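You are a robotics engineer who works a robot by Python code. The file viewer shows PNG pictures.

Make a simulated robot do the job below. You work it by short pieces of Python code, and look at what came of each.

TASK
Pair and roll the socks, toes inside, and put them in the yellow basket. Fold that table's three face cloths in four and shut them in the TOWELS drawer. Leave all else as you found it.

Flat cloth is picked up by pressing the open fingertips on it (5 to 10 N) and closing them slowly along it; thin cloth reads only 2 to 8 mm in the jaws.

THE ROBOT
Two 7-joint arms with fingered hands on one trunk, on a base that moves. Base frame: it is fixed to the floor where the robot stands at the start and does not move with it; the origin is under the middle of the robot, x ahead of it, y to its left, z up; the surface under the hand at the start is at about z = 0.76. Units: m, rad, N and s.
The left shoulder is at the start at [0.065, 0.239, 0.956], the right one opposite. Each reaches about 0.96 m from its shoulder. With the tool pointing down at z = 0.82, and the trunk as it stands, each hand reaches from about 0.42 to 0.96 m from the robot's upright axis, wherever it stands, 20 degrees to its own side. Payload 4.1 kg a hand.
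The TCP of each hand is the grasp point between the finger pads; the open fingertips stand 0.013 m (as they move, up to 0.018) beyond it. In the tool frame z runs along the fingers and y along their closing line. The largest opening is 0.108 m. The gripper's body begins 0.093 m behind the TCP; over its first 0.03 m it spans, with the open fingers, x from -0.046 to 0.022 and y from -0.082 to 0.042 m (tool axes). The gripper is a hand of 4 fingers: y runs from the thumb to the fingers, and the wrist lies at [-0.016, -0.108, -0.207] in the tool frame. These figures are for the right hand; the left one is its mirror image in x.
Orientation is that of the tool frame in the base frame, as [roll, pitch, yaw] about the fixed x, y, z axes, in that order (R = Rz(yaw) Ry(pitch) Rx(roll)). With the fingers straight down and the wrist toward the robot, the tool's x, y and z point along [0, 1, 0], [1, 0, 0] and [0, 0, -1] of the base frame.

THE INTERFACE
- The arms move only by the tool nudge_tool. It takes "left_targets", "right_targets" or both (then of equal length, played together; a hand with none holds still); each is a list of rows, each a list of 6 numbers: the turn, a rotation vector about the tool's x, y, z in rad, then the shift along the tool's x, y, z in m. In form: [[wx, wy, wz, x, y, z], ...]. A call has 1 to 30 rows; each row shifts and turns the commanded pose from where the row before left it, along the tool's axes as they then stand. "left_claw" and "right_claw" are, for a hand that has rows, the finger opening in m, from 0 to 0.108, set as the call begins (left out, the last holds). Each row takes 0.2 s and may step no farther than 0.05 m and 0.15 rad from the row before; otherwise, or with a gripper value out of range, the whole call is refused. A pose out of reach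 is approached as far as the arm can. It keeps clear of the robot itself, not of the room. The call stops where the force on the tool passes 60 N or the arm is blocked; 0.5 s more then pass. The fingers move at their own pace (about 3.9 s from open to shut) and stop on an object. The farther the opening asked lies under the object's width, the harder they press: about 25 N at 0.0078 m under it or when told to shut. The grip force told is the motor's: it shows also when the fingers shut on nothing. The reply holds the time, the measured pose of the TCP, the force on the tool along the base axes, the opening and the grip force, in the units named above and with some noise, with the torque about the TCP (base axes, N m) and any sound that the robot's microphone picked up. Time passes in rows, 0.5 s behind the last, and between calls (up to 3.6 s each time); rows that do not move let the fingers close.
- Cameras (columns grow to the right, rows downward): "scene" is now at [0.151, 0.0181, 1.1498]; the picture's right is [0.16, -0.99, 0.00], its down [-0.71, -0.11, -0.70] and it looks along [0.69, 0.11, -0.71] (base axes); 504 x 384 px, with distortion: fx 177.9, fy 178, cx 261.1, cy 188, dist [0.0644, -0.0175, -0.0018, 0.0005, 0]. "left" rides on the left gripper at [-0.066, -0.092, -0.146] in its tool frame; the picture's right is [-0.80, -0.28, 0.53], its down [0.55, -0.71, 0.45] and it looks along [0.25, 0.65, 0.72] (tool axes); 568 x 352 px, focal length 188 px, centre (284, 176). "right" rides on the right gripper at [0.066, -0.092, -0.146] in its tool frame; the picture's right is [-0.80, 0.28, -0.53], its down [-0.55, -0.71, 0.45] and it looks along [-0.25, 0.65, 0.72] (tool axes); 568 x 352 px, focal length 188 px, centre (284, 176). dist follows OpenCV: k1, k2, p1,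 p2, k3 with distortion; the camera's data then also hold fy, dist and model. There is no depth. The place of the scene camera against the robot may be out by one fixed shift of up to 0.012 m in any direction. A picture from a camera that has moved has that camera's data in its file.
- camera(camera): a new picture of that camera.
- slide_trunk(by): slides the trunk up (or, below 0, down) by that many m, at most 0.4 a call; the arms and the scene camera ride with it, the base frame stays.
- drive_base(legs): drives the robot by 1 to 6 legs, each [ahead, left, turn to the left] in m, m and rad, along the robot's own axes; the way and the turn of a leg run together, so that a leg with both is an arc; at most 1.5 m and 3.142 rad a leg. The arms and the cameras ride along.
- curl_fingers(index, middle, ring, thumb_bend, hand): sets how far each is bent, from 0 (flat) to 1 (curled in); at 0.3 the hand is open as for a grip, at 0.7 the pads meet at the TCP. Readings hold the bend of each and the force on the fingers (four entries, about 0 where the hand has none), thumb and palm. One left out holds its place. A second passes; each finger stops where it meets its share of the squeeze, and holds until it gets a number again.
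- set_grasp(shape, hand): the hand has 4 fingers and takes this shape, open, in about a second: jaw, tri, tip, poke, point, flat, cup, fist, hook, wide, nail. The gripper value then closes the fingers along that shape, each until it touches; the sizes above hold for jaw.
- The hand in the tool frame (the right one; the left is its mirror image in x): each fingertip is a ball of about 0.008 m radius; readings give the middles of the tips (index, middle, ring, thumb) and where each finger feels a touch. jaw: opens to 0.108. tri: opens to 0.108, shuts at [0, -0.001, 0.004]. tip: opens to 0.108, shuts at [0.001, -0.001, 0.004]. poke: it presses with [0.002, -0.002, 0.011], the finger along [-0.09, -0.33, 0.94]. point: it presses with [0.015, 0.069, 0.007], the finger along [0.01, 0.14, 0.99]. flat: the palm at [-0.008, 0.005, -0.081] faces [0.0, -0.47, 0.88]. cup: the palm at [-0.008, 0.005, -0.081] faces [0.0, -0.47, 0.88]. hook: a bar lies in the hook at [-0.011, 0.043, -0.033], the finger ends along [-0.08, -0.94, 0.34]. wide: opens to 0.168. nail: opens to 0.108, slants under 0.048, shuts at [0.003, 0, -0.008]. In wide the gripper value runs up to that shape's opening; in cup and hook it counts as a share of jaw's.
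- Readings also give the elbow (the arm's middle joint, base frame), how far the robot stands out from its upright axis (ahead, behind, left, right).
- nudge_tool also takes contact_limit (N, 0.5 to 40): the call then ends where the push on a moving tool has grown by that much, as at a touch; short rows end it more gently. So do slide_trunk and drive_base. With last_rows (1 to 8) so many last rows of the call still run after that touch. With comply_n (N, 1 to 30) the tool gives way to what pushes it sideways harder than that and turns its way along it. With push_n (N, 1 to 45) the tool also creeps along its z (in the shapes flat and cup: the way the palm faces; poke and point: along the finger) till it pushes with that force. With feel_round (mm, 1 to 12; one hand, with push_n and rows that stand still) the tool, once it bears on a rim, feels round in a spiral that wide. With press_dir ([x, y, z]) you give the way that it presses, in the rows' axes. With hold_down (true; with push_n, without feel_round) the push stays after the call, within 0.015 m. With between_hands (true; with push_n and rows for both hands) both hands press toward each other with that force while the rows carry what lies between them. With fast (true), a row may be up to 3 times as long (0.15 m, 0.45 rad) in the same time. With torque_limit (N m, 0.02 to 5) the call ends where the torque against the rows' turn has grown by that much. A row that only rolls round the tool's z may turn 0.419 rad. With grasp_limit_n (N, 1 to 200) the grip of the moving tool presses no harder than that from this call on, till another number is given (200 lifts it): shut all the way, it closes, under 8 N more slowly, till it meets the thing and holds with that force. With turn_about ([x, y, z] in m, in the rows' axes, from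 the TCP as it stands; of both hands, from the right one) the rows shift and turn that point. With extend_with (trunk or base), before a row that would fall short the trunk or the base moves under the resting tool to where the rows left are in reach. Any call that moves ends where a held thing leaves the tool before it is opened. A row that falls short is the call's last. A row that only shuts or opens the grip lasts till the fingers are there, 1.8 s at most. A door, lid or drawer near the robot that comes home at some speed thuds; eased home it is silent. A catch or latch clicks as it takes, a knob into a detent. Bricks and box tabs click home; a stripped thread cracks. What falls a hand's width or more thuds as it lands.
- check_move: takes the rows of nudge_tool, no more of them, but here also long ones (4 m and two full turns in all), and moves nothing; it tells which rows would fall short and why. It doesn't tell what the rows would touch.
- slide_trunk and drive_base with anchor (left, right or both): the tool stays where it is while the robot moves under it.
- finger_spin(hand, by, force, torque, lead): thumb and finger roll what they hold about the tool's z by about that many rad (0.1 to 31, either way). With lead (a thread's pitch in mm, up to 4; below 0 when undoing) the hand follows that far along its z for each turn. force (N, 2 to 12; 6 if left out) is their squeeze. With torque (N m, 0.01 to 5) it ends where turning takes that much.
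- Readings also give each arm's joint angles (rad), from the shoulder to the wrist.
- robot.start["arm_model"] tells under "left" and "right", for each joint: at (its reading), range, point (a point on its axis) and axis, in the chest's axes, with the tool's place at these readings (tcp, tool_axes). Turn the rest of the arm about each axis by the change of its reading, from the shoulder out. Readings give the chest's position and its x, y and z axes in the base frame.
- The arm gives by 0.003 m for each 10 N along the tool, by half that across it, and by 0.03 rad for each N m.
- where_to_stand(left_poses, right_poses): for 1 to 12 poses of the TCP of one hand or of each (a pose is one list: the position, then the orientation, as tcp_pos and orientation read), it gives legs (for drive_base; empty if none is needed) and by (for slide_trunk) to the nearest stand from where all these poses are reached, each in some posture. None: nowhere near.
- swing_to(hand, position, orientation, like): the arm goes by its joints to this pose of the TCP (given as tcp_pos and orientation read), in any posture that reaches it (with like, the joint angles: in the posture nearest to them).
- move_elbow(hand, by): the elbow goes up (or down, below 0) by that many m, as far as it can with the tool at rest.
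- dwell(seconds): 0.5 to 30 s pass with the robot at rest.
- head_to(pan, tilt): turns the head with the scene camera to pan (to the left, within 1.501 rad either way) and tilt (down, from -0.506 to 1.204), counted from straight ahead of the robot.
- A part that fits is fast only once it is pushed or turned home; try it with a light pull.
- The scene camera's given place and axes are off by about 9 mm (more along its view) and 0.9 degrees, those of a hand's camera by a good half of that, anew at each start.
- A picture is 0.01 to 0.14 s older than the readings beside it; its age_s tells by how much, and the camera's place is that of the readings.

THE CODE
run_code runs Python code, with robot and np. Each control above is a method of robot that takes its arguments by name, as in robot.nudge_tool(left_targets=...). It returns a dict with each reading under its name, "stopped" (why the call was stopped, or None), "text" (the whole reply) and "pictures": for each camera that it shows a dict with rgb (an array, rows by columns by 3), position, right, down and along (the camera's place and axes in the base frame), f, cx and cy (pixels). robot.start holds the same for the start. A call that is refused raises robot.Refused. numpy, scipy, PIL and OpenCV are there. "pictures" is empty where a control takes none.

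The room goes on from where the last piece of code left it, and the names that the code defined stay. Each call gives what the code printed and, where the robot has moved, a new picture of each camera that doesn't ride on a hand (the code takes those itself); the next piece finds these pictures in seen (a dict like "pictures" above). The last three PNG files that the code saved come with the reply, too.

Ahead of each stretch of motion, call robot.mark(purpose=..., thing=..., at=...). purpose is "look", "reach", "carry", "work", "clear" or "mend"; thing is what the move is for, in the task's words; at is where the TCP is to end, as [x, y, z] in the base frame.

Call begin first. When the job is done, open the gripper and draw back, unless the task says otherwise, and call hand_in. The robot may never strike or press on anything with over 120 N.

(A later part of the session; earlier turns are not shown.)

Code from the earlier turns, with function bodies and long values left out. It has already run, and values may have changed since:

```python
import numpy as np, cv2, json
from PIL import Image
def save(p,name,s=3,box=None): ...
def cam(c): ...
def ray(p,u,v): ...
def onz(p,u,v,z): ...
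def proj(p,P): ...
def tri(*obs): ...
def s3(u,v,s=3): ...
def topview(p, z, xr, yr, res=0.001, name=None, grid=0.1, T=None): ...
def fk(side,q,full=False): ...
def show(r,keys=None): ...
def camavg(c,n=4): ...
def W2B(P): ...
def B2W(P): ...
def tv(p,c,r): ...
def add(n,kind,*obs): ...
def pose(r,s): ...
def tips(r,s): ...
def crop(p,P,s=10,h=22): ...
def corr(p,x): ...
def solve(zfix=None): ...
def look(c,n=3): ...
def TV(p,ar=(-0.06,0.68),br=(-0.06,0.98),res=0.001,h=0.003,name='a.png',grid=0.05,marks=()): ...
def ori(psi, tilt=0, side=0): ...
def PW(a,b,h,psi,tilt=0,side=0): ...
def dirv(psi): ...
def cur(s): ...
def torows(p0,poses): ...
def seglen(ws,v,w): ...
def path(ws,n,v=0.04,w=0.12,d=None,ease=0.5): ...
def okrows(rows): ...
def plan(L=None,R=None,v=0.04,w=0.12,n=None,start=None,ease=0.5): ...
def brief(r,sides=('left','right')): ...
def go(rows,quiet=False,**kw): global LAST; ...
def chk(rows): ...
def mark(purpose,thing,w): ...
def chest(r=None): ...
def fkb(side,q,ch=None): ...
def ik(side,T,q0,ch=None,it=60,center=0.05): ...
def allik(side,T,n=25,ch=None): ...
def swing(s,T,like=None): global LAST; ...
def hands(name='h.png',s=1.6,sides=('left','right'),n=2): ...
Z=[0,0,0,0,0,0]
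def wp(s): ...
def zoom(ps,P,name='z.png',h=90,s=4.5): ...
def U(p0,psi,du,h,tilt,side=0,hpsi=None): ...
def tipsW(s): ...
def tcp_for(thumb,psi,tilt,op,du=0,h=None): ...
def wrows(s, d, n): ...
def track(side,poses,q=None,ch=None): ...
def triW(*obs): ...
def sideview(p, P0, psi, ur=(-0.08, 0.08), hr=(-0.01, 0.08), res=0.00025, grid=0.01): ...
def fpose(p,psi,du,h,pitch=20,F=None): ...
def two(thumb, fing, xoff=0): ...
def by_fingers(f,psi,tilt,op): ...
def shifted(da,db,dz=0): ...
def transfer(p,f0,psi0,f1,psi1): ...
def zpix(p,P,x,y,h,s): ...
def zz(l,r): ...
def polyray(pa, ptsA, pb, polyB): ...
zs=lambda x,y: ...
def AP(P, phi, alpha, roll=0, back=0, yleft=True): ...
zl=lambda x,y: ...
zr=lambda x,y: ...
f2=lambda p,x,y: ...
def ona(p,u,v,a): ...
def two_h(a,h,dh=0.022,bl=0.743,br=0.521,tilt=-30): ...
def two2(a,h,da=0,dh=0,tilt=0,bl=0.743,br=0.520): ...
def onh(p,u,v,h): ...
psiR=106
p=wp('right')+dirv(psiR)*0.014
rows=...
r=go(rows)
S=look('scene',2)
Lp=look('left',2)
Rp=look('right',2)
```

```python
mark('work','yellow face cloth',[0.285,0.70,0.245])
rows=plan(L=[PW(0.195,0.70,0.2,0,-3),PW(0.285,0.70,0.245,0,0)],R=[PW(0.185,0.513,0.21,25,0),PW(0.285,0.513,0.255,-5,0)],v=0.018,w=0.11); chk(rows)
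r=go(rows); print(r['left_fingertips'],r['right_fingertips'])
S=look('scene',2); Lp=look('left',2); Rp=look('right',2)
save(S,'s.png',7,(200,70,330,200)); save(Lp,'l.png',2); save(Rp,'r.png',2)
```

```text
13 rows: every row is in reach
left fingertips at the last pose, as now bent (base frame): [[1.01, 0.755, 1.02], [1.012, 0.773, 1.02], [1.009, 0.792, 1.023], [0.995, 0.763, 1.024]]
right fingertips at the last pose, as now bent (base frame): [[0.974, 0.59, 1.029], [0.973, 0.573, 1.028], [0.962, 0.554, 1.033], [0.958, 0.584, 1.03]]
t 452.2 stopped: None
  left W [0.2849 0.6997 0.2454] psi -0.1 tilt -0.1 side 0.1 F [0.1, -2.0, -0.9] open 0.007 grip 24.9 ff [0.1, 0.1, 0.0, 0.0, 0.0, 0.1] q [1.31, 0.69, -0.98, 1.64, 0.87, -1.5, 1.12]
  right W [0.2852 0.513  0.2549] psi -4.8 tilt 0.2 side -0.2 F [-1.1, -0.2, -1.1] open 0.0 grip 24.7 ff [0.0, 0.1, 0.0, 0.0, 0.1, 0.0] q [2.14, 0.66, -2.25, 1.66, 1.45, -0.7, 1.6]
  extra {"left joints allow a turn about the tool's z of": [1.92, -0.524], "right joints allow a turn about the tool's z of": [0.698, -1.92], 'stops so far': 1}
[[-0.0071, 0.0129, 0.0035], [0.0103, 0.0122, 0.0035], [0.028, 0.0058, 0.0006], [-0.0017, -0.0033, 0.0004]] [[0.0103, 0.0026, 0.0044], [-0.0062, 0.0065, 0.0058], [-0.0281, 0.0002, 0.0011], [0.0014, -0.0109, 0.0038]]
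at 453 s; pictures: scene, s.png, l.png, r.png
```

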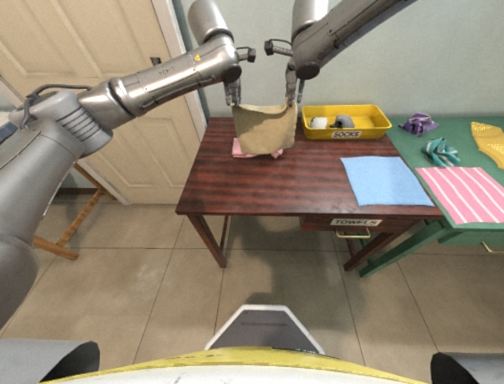

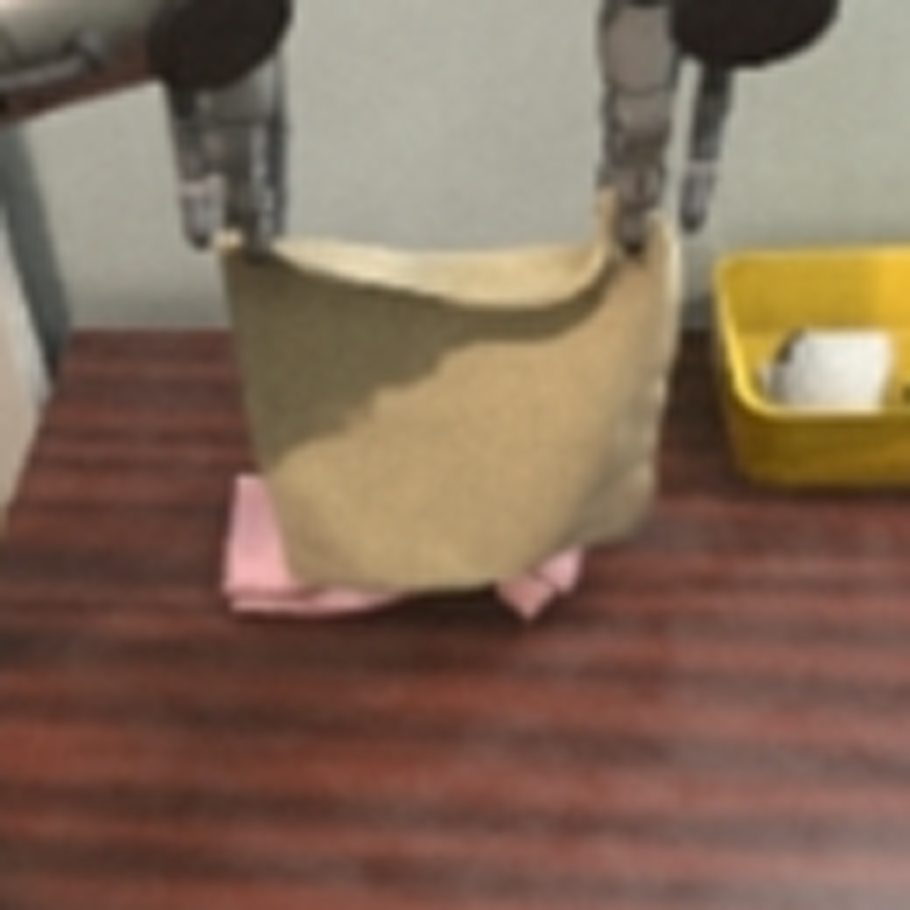

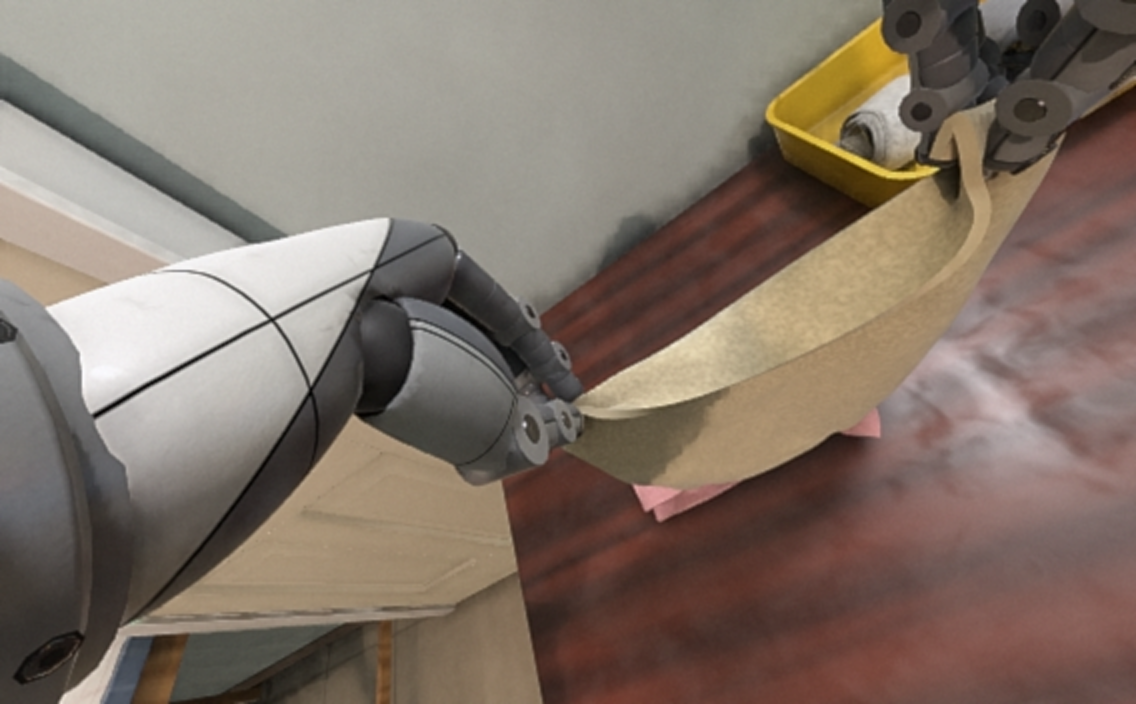

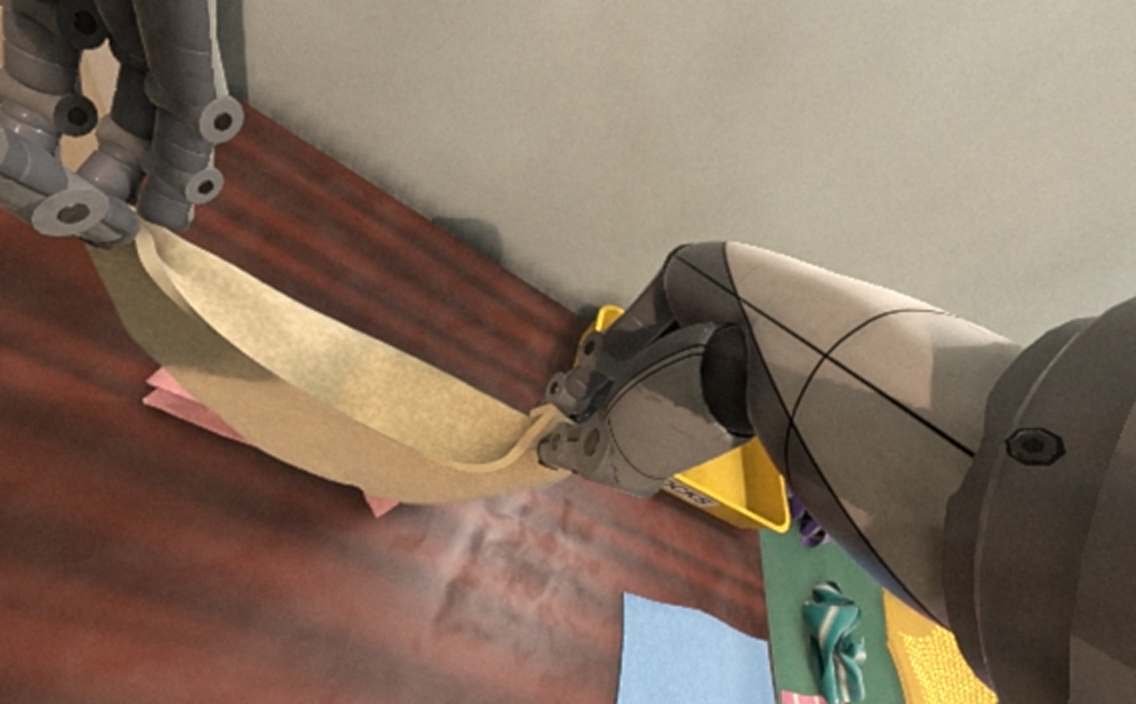

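```python
mark('work','yellow face cloth',[0.12,0.70,0.09])
rows=plan(L=[PW(0.225,0.70,0.225,0,-3),PW(0.165,0.70,0.17,0,-6),PW(0.115,0.70,0.095,0,-8)],R=[PW(0.222,0.496,0.235,-5,-3),PW(0.16,0.493,0.177,-5,-6),PW(0.11,0.493,0.10,-5,-8)],v=0.015,w=0.11); chk(rows)
r=go(rows); print(r['left_fingertips'],r['right_fingertips'])
S=look('scene',2); Lp=look('left',2); Rp=look('right',2)
save(S,'s.png',7,(200,100,330,230)); save(Lp,'l.png',2); save(Rp,'r.png',2)
```

```text
17 rows: every row is in reach
left fingertips at the last pose, as now bent (base frame): [[0.843, 0.784, 0.871], [0.845, 0.801, 0.871], [0.842, 0.819, 0.873], [0.828, 0.791, 0.873]]
right fingertips at the last pose, as now bent (base frame): [[0.799, 0.599, 0.874], [0.798, 0.583, 0.873], [0.786, 0.563, 0.877], [0.783, 0.594, 0.873]]
t 456.6 stopped: None
  left W [0.1136 0.6985 0.0945] psi -0.4 tilt -7.7 side -0.5 F [-1.0, -6.2, 0.7] open 0.0067 grip 24.5 ff [0.0, 0.0, 0.0, 0.0, 0.0, 0.0] q [0.9, 0.78, -1.18, 2.23, 0.34, -1.59, 1.5]
  right W [0.1105 0.4955 0.1003] psi -5.4 tilt -8.1 side 0.3 F [1.2, 2.9, -1.6] open 0.0 grip 25.0 ff [0.0, 0.1, 0.1, 0.0, 0.0, 0.1] q [1.76, 0.82, -2.17, 2.27, 0.48, -1.22, 2.35]
  extra {"left joints allow a turn about the tool's z of": [4.538, -0.524], "right joints allow a turn about the tool's z of": [1.222, -6.283], 'stops so far': 1}
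[[-0.0082, 0.0132, 0.0038], [0.0103, 0.0122, 0.0035], [0.028, 0.0058, 0.0006], [-0.0017, -0.0033, 0.0004]] [[0.0093, 0.0045, 0.0048], [-0.0145, 0.002, 0.0049], [-0.0283, -0.0006, -0.0001], [0.0004, -0.009, 0.0041]]
at 457 s; pictures: scene, s.png, l.png, r.png
```

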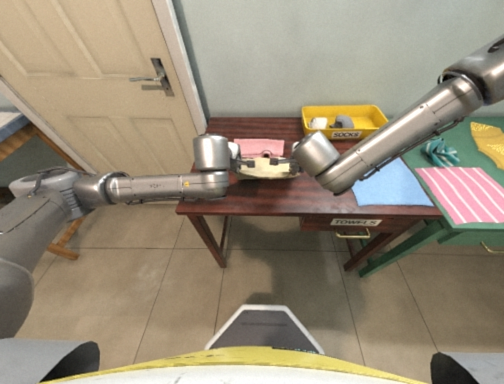

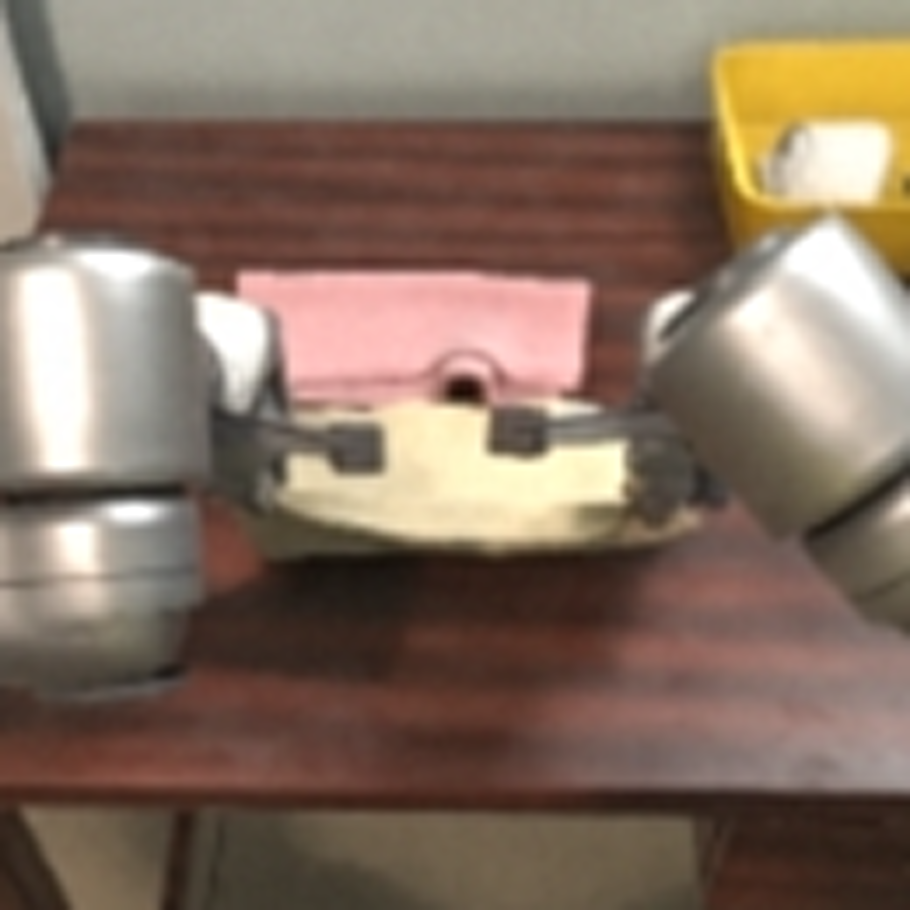

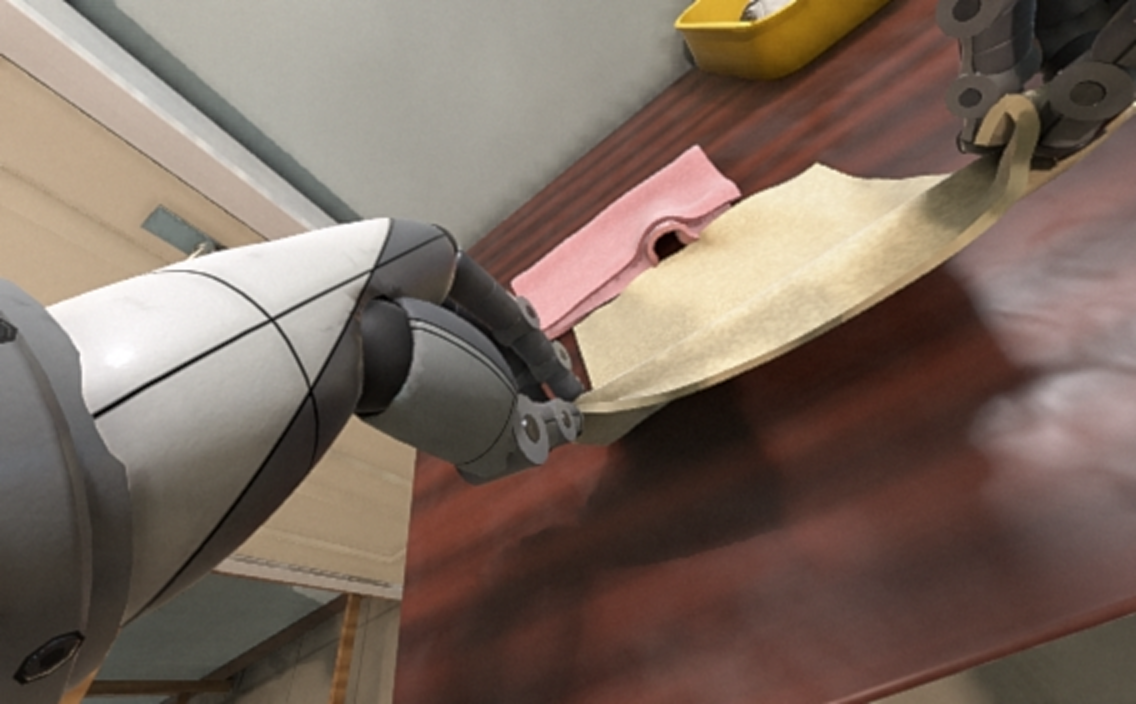

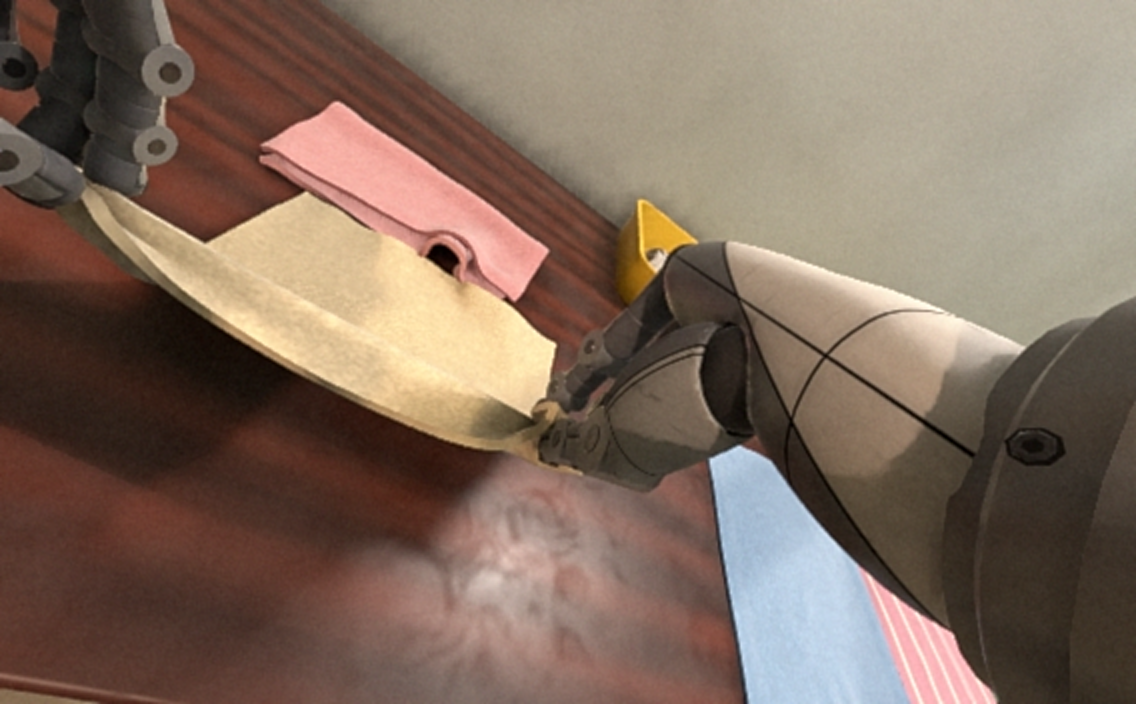

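```python
Lp=look('left',4); Rp=look('right',4)
for n,a,b in [('Yl',(574,327),(305,192)),('Yr',(817,163),(556,343)),('link1',(650,268),(420,255)),('link2',(697,240),(465,282))]:
    print(n,triW(f2(Lp,*a),f2(Rp,*b)), onh(Lp,a[0]/2-.25,a[1]/2-.25,0.005),onh(Rp,b[0]/2-.25,b[1]/2-.25,0.005))
zoom([Lp,Rp],{'left':wp('right'),'right':wp('left')},'z.png',45,9)
zoom([Lp,Rp],{'left':wp('left'),'right':wp('right')},'z2.png',40,10)
```

```text
Yl (array([0.278 , 0.7024, 0.0054]), [0.0007, 0.0007]) [0.2797 0.7028 0.005 ] [0.2776 0.7023 0.005 ]
Yr (array([0.2786, 0.4653, 0.0014]), [0.0, 0.0]) [0.274  0.4681 0.005 ] [0.2743 0.4669 0.005 ]
link1 (array([ 0.3068,  0.6139, -0.0122]), [0.0016, 0.0016]) [0.2869 0.6159 0.005 ] [0.2834 0.6102 0.005 ]
link2 (array([ 0.2978,  0.5671, -0.0075]), [0.0004, 0.0004]) [0.2811 0.571  0.005 ] [0.2832 0.5672 0.005 ]
at 457 s; pictures: z.png, z2.png
```

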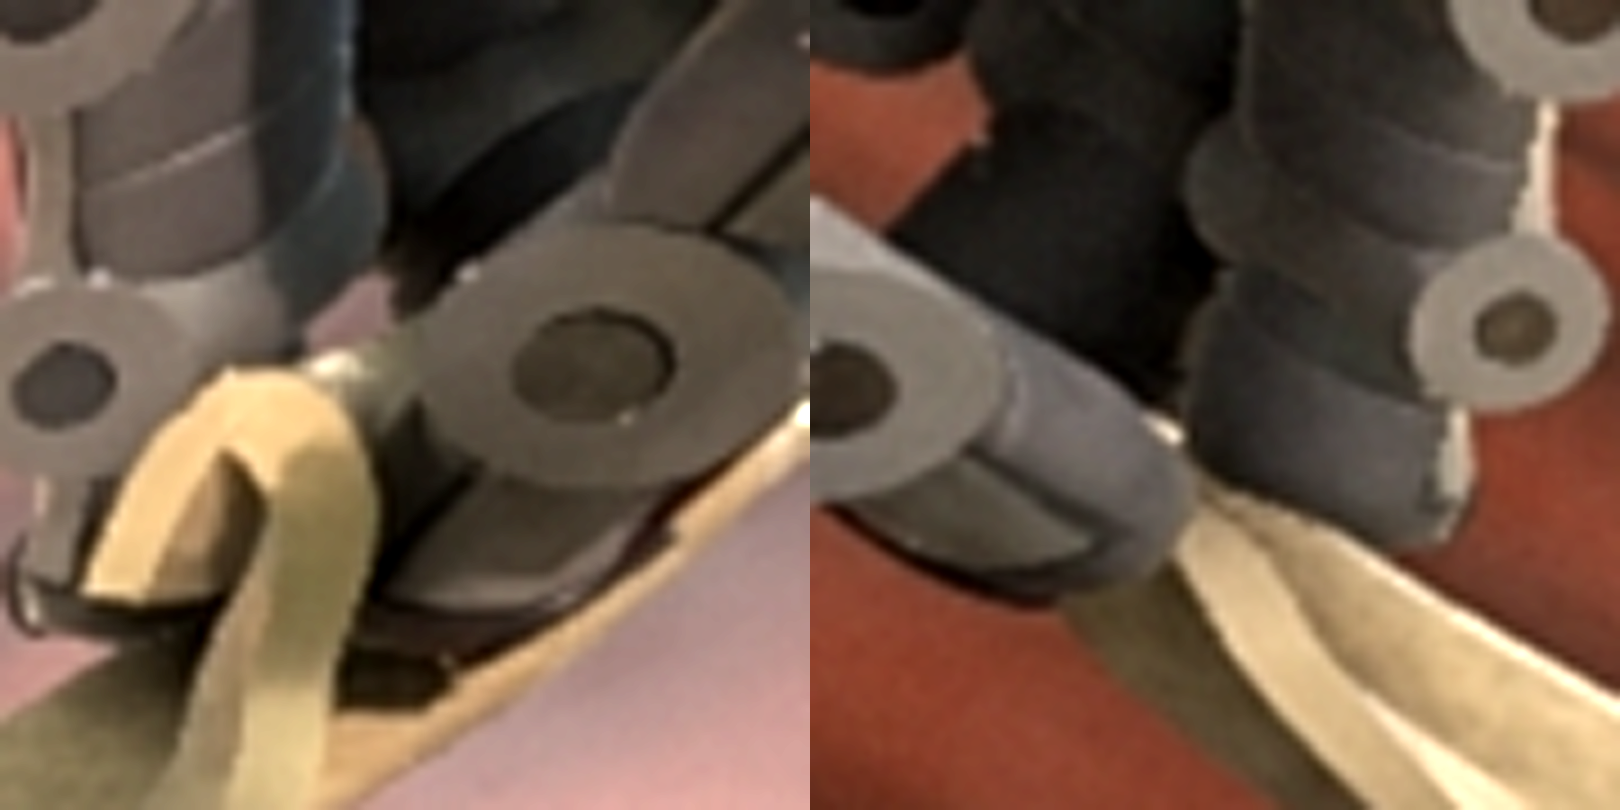

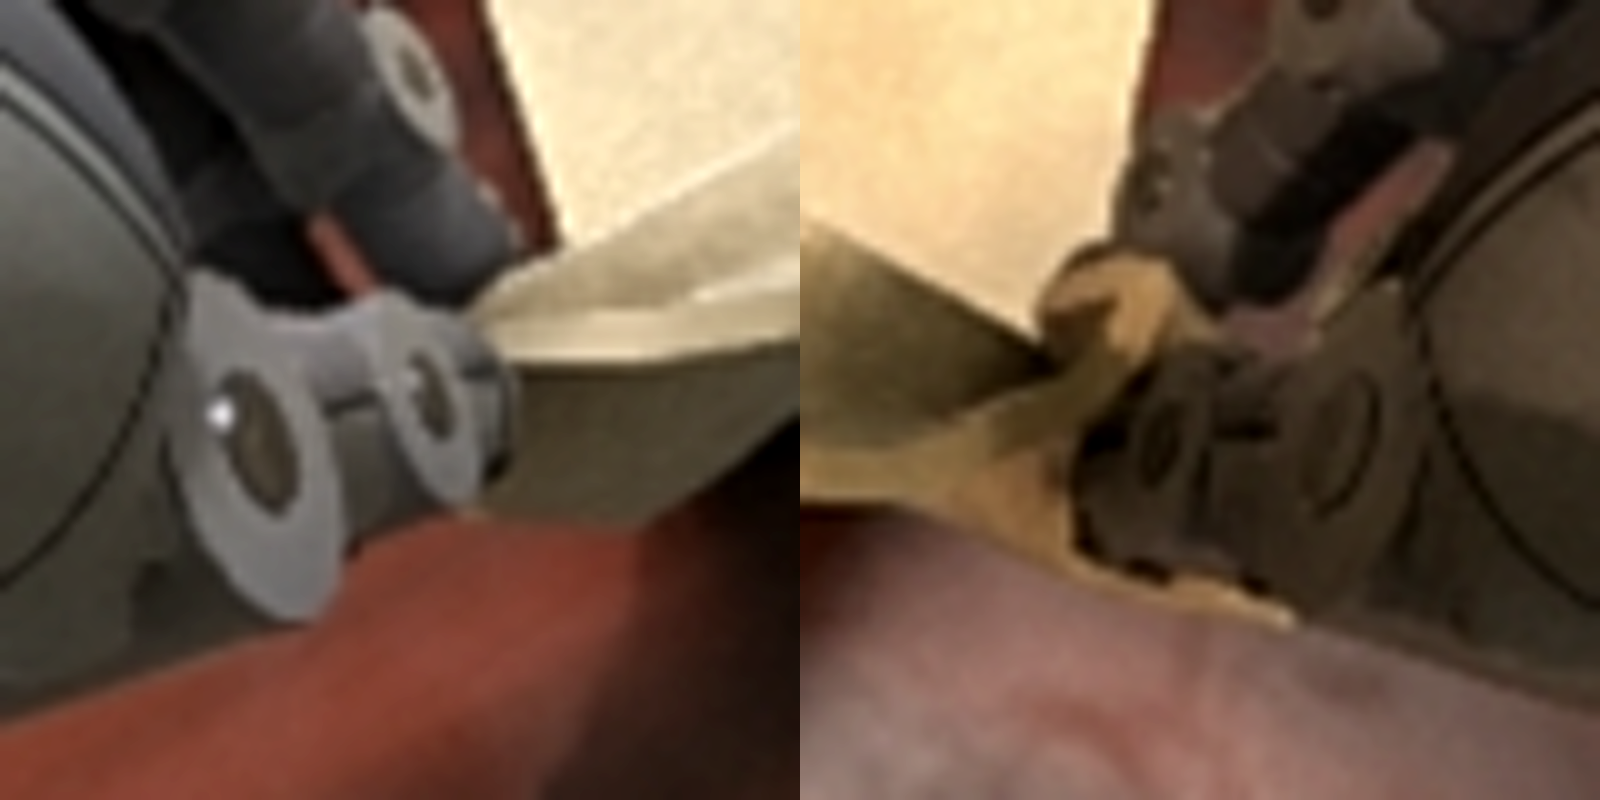

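```python
mark('work','yellow face cloth',[0.243,0.685,0.03])
rows=plan(L=[PW(0.155,0.692,0.103,-4,-5),PW(0.205,0.688,0.078,-10,0),PW(0.24,0.686,0.034,-14,3)],R=[PW(0.158,0.498,0.112,-22,-5),PW(0.213,0.5,0.085,-42,-2),PW(0.254,0.502,0.036,-58,0)],v=0.014,w=0.1); chk(rows)
r=go(rows); print(r['left_fingertips'],r['right_fingertips'])
S=look('scene',2); Lp=look('left',2); Rp=look('right',2)
save(S,'s.png',7,(200,100,330,230)); save(Lp,'l.png',2); save(Rp,'r.png',2)
```

```text
13 rows: every row is in reach
left fingertips at the last pose, as now bent (base frame): [[0.963, 0.748, 0.809], [0.969, 0.765, 0.809], [0.971, 0.784, 0.812], [0.951, 0.76, 0.814]]
right fingertips at the last pose, as now bent (base frame): [[0.947, 0.574, 0.809], [0.924, 0.566, 0.809], [0.91, 0.564, 0.814], [0.933, 0.582, 0.81]]
t 460.4 stopped: None
  left W [0.2418 0.689  0.0344] psi -13.5 tilt 2.6 side 0.4 F [0.2, -1.0, 0.1] open 0.0067 grip 25.0 ff [0.0, 0.0, 0.0, 0.1, 0.0, 0.1] q [1.04, 0.67, -1.18, 1.66, 0.69, -1.16, 1.04]
  right W [0.2541 0.5    0.0343] psi -58.0 tilt 0.1 side 0.0 F [-0.9, -0.4, -1.1] open 0.0 grip 25.1 ff [0.0, 0.0, 0.0, 0.1, 0.0, 0.0] q [1.64, 0.43, -1.98, 1.43, 1.3, -1.35, 2.45]
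  extra {"left joints allow a turn about the tool's z of": [1.745, 0.0], "right joints allow a turn about the tool's z of": [0.0, -2.967], 'stops so far': 1}
[[-0.0064, 0.0128, 0.0038], [0.0102, 0.0114, 0.0042], [0.028, 0.0058, 0.0006], [-0.0017, -0.0033, 0.0004]] [[0.0093, 0.0045, 0.0048], [-0.0145, 0.002, 0.0049], [-0.0283, -0.0006, -0.0001], [0.0004, -0.009, 0.0041]]
at 460 s; pictures: scene, s.png, l.png, r.png
```

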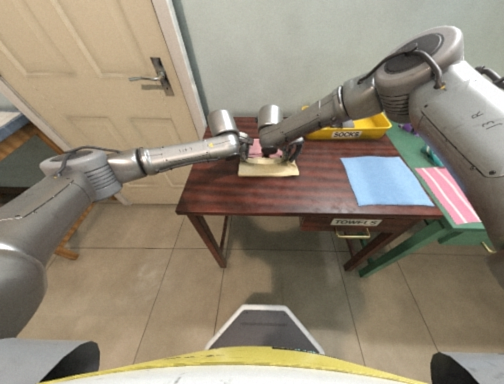

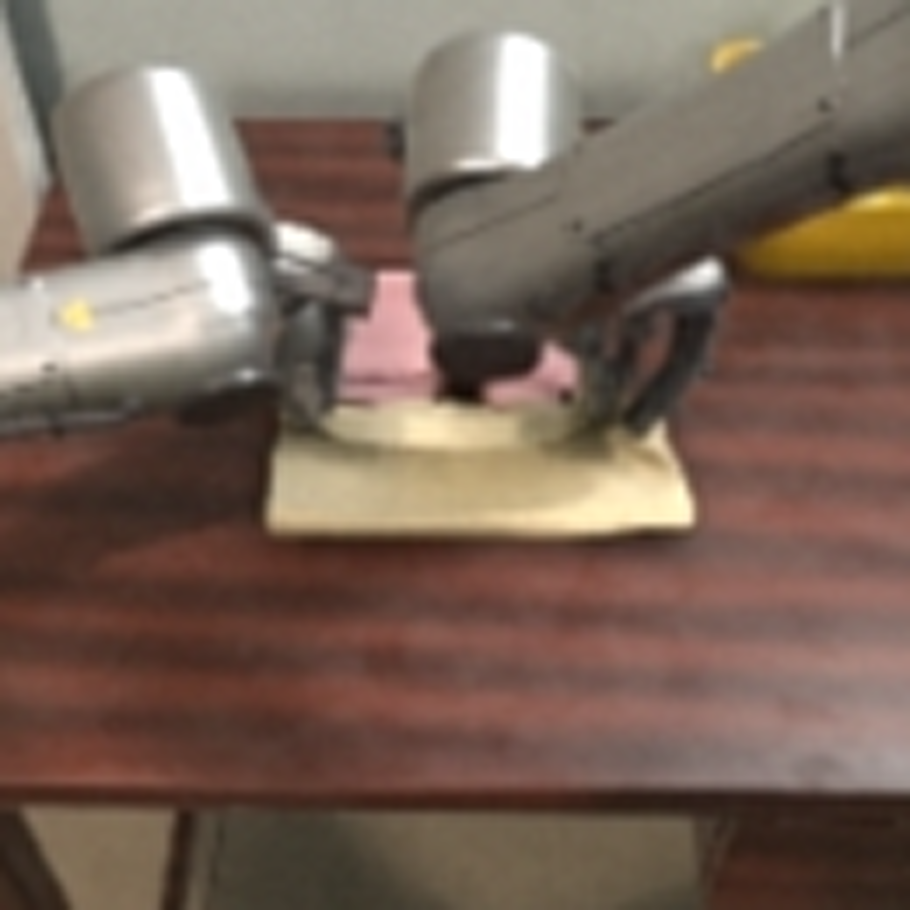

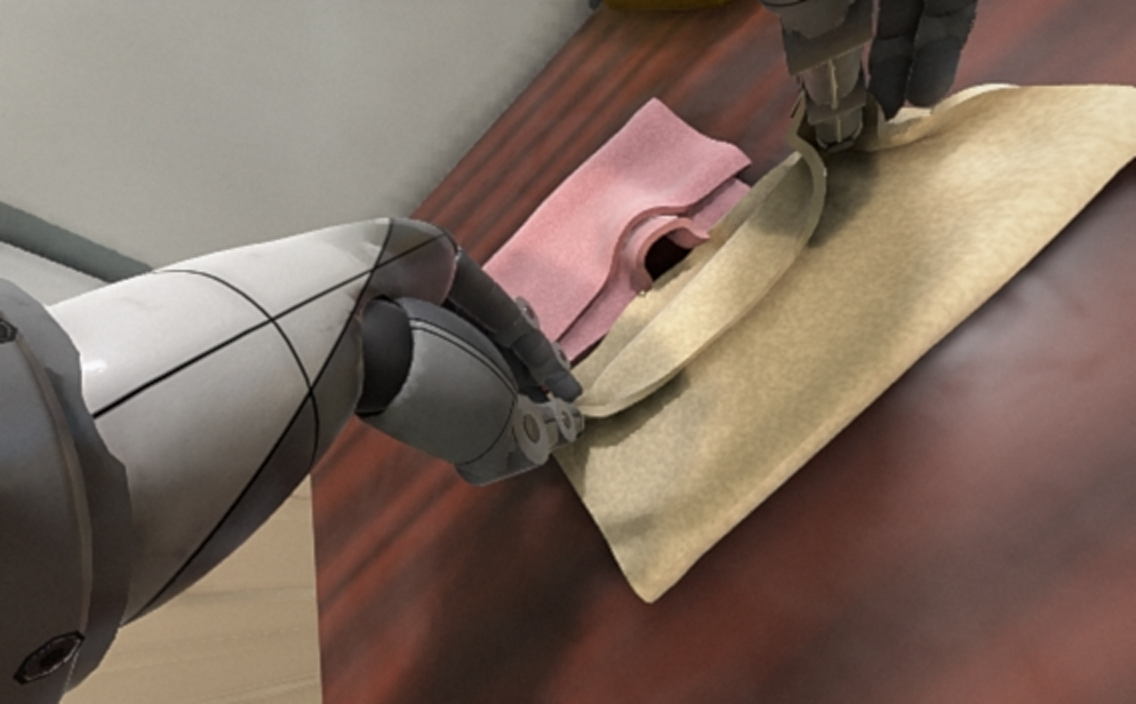

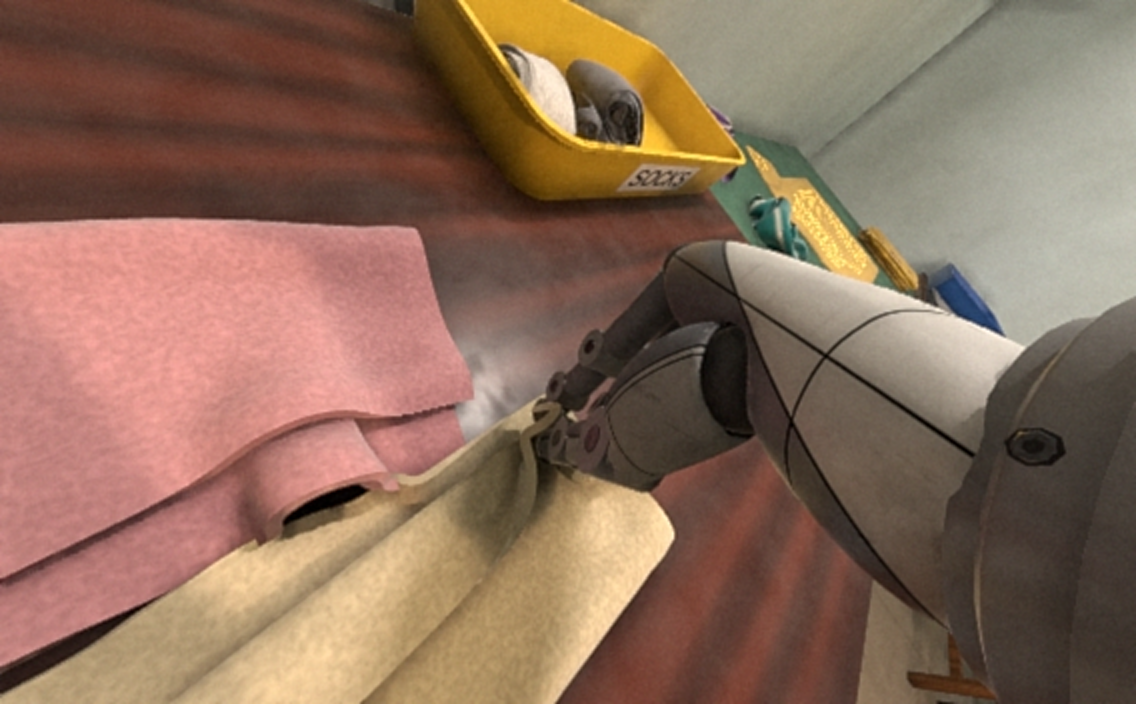

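```python
ims=[TV(p,(0.1,0.34),(0.43,0.76),0.0005,0.012,None) for p in (Lp,Rp)]
Image.fromarray(np.hstack(ims)).save('a.png')
```

```text
at 460 s; pictures: a.png
```

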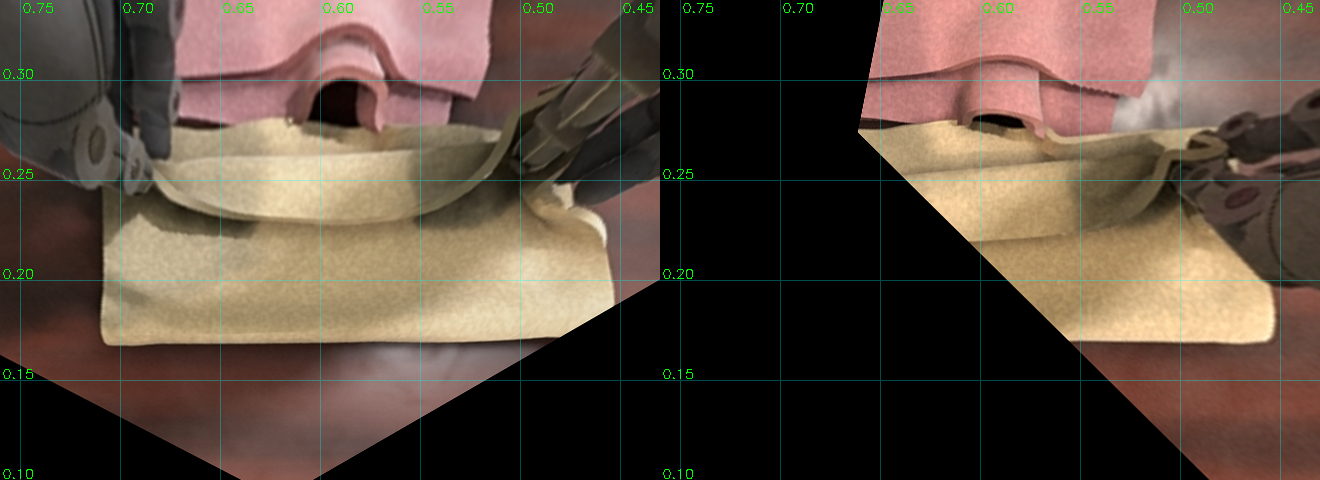

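```python
rows=plan(L=[PW(0.232,0.688,0.036,-14,3),PW(0.228,0.688,0.029,-14,3)],R=[PW(0.246,0.502,0.036,-58,0),PW(0.243,0.503,0.029,-58,0)],v=0.006)
r=go(rows,quiet=True)
mark('clear','yellow face cloth',[0.2,0.72,0.11])
rows=plan(L=[PW(0.231,0.689,0.036,-14,3)],R=[PW(0.244,0.499,0.034,-58,0)],n=4,ease=0)
r=go(rows,left_claw=0.03,right_claw=0.03,quiet=True)
rows=plan(L=[PW(0.232,0.692,0.07,-14,0),PW(0.19,0.72,0.12,-25,-5)],R=[PW(0.24,0.495,0.07,-52,0),PW(0.19,0.47,0.12,-10,-5)],v=0.025)
r=go(rows)
S=look('scene',4); Lp=look('left',3); Rp=look('right',3)
save(Lp,'l.png',2); save(Rp,'r.png',2)
ims=[TV(p,(0.1,0.44),(0.43,0.78),0.0006,0.01,None) for p in (S,Lp,Rp)]
Image.fromarray(np.hstack(ims)).save('a.png')
```

```text
t 465.1 stopped: None
  left W [0.1893 0.7203 0.1197] psi -25.2 tilt -5.0 side 0.2 F [0.6, -1.2, -0.2] open 0.0296 grip 0.0 ff [0.0, 0.0, 0.1, 0.0, 0.0, 0.0] q [1.01, 0.92, -1.1, 2.02, 0.72, -1.09, 0.95]
  right W [0.1896 0.4701 0.1203] psi -10.1 tilt -4.9 side 0.0 F [-1.4, -1.2, -1.4] open 0.0307 grip 0.1 ff [0.1, 0.0, 0.0, 0.0, 0.0, 0.0] q [1.79, 0.85, -2.11, 2.05, 0.71, -1.05, 2.15]
  extra {"left joints allow a turn about the tool's z of": [3.665, -2.094], "right joints allow a turn about the tool's z of": [2.094, -6.283], 'stops so far': 1}
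at 465 s; pictures: scene, l.png, r.png, a.png
```

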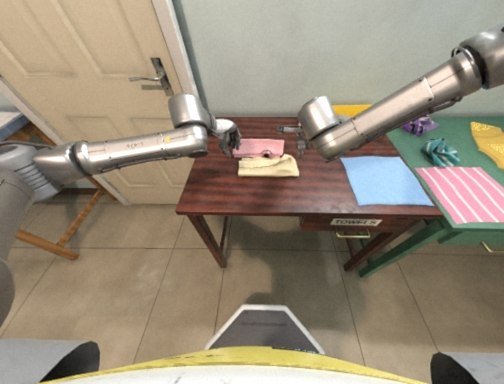

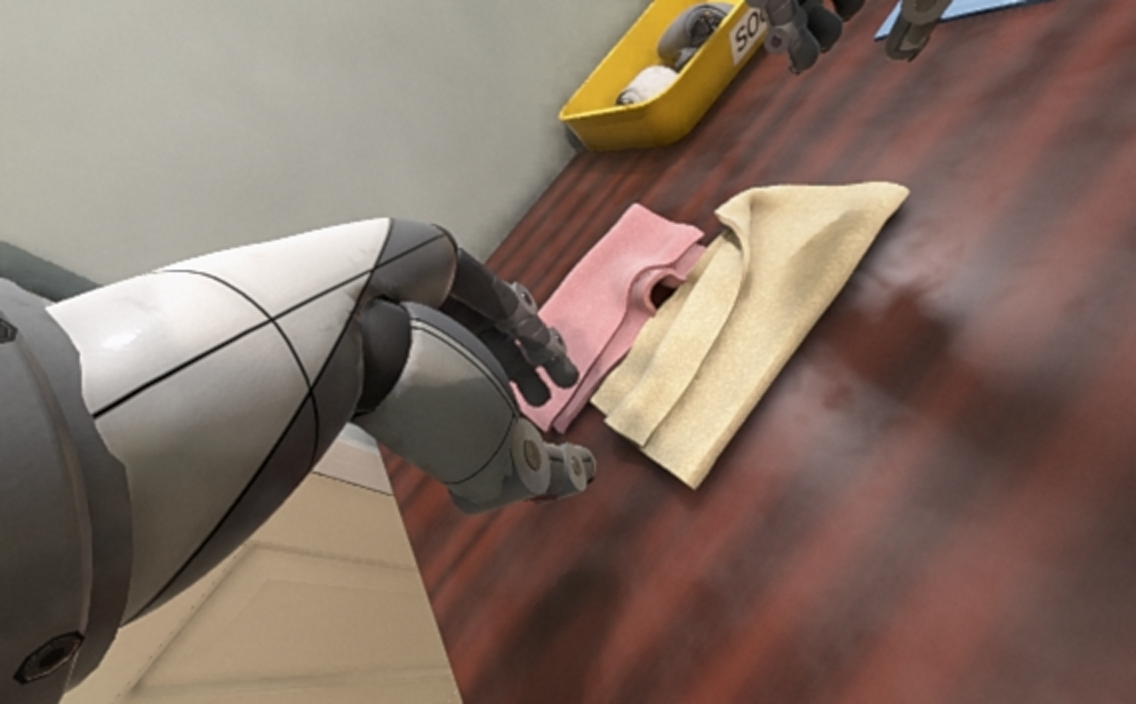

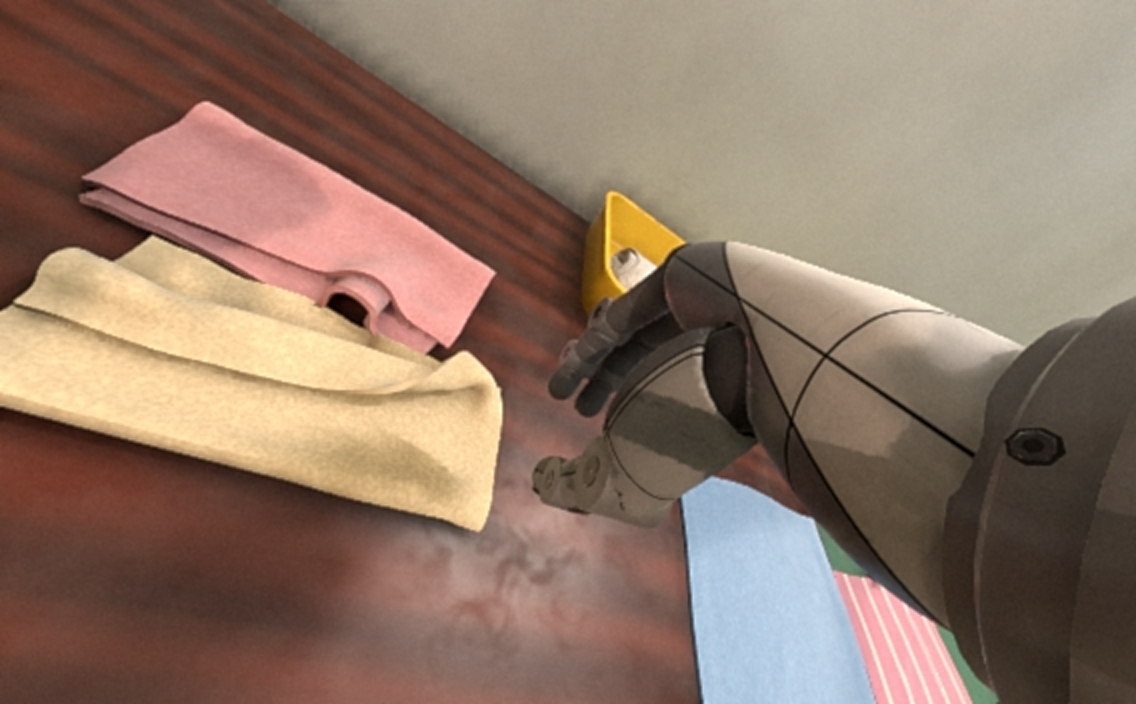

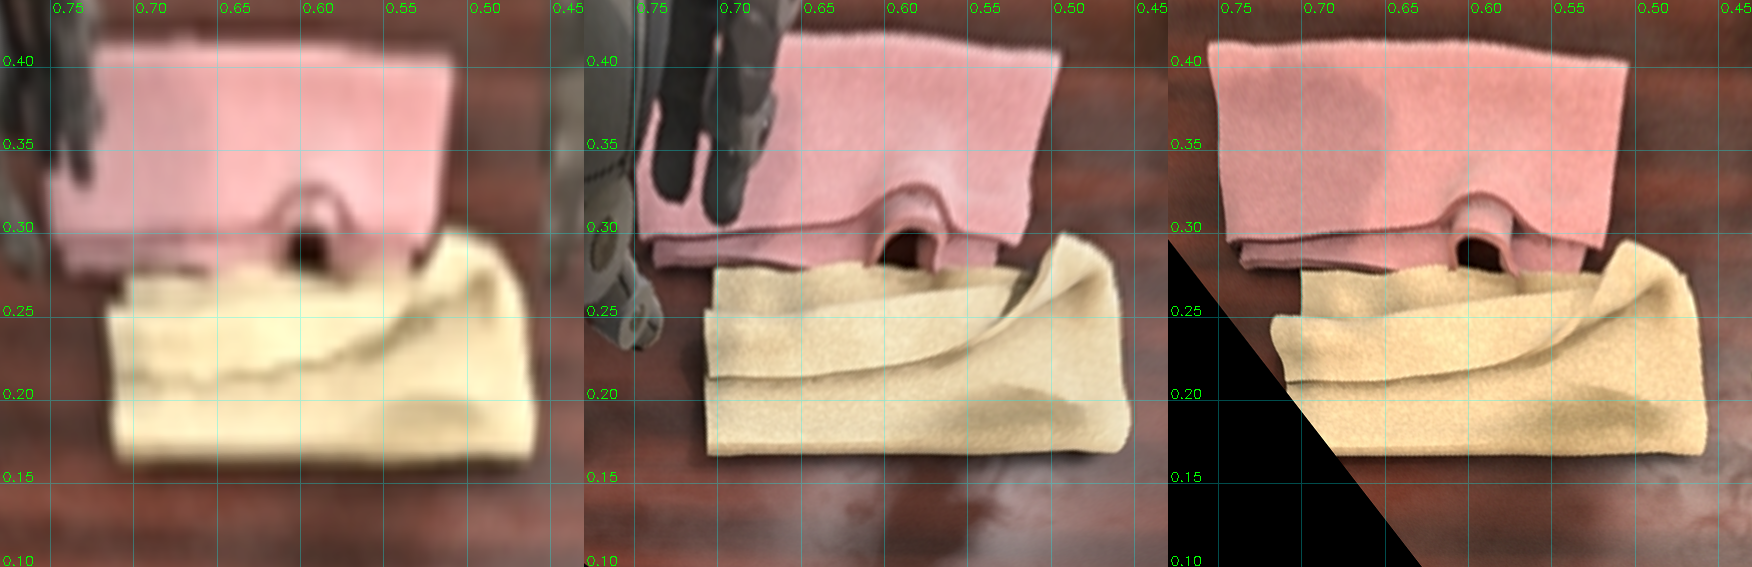

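```python
zoom([Lp,Rp],[0.26,0.5,0.02],'z.png',42,9.5)
zoom([Lp,Rp],[0.23,0.68,0.01],'z2.png',50,8)
```

```text
at 465 s; pictures: z.png, z2.png
```

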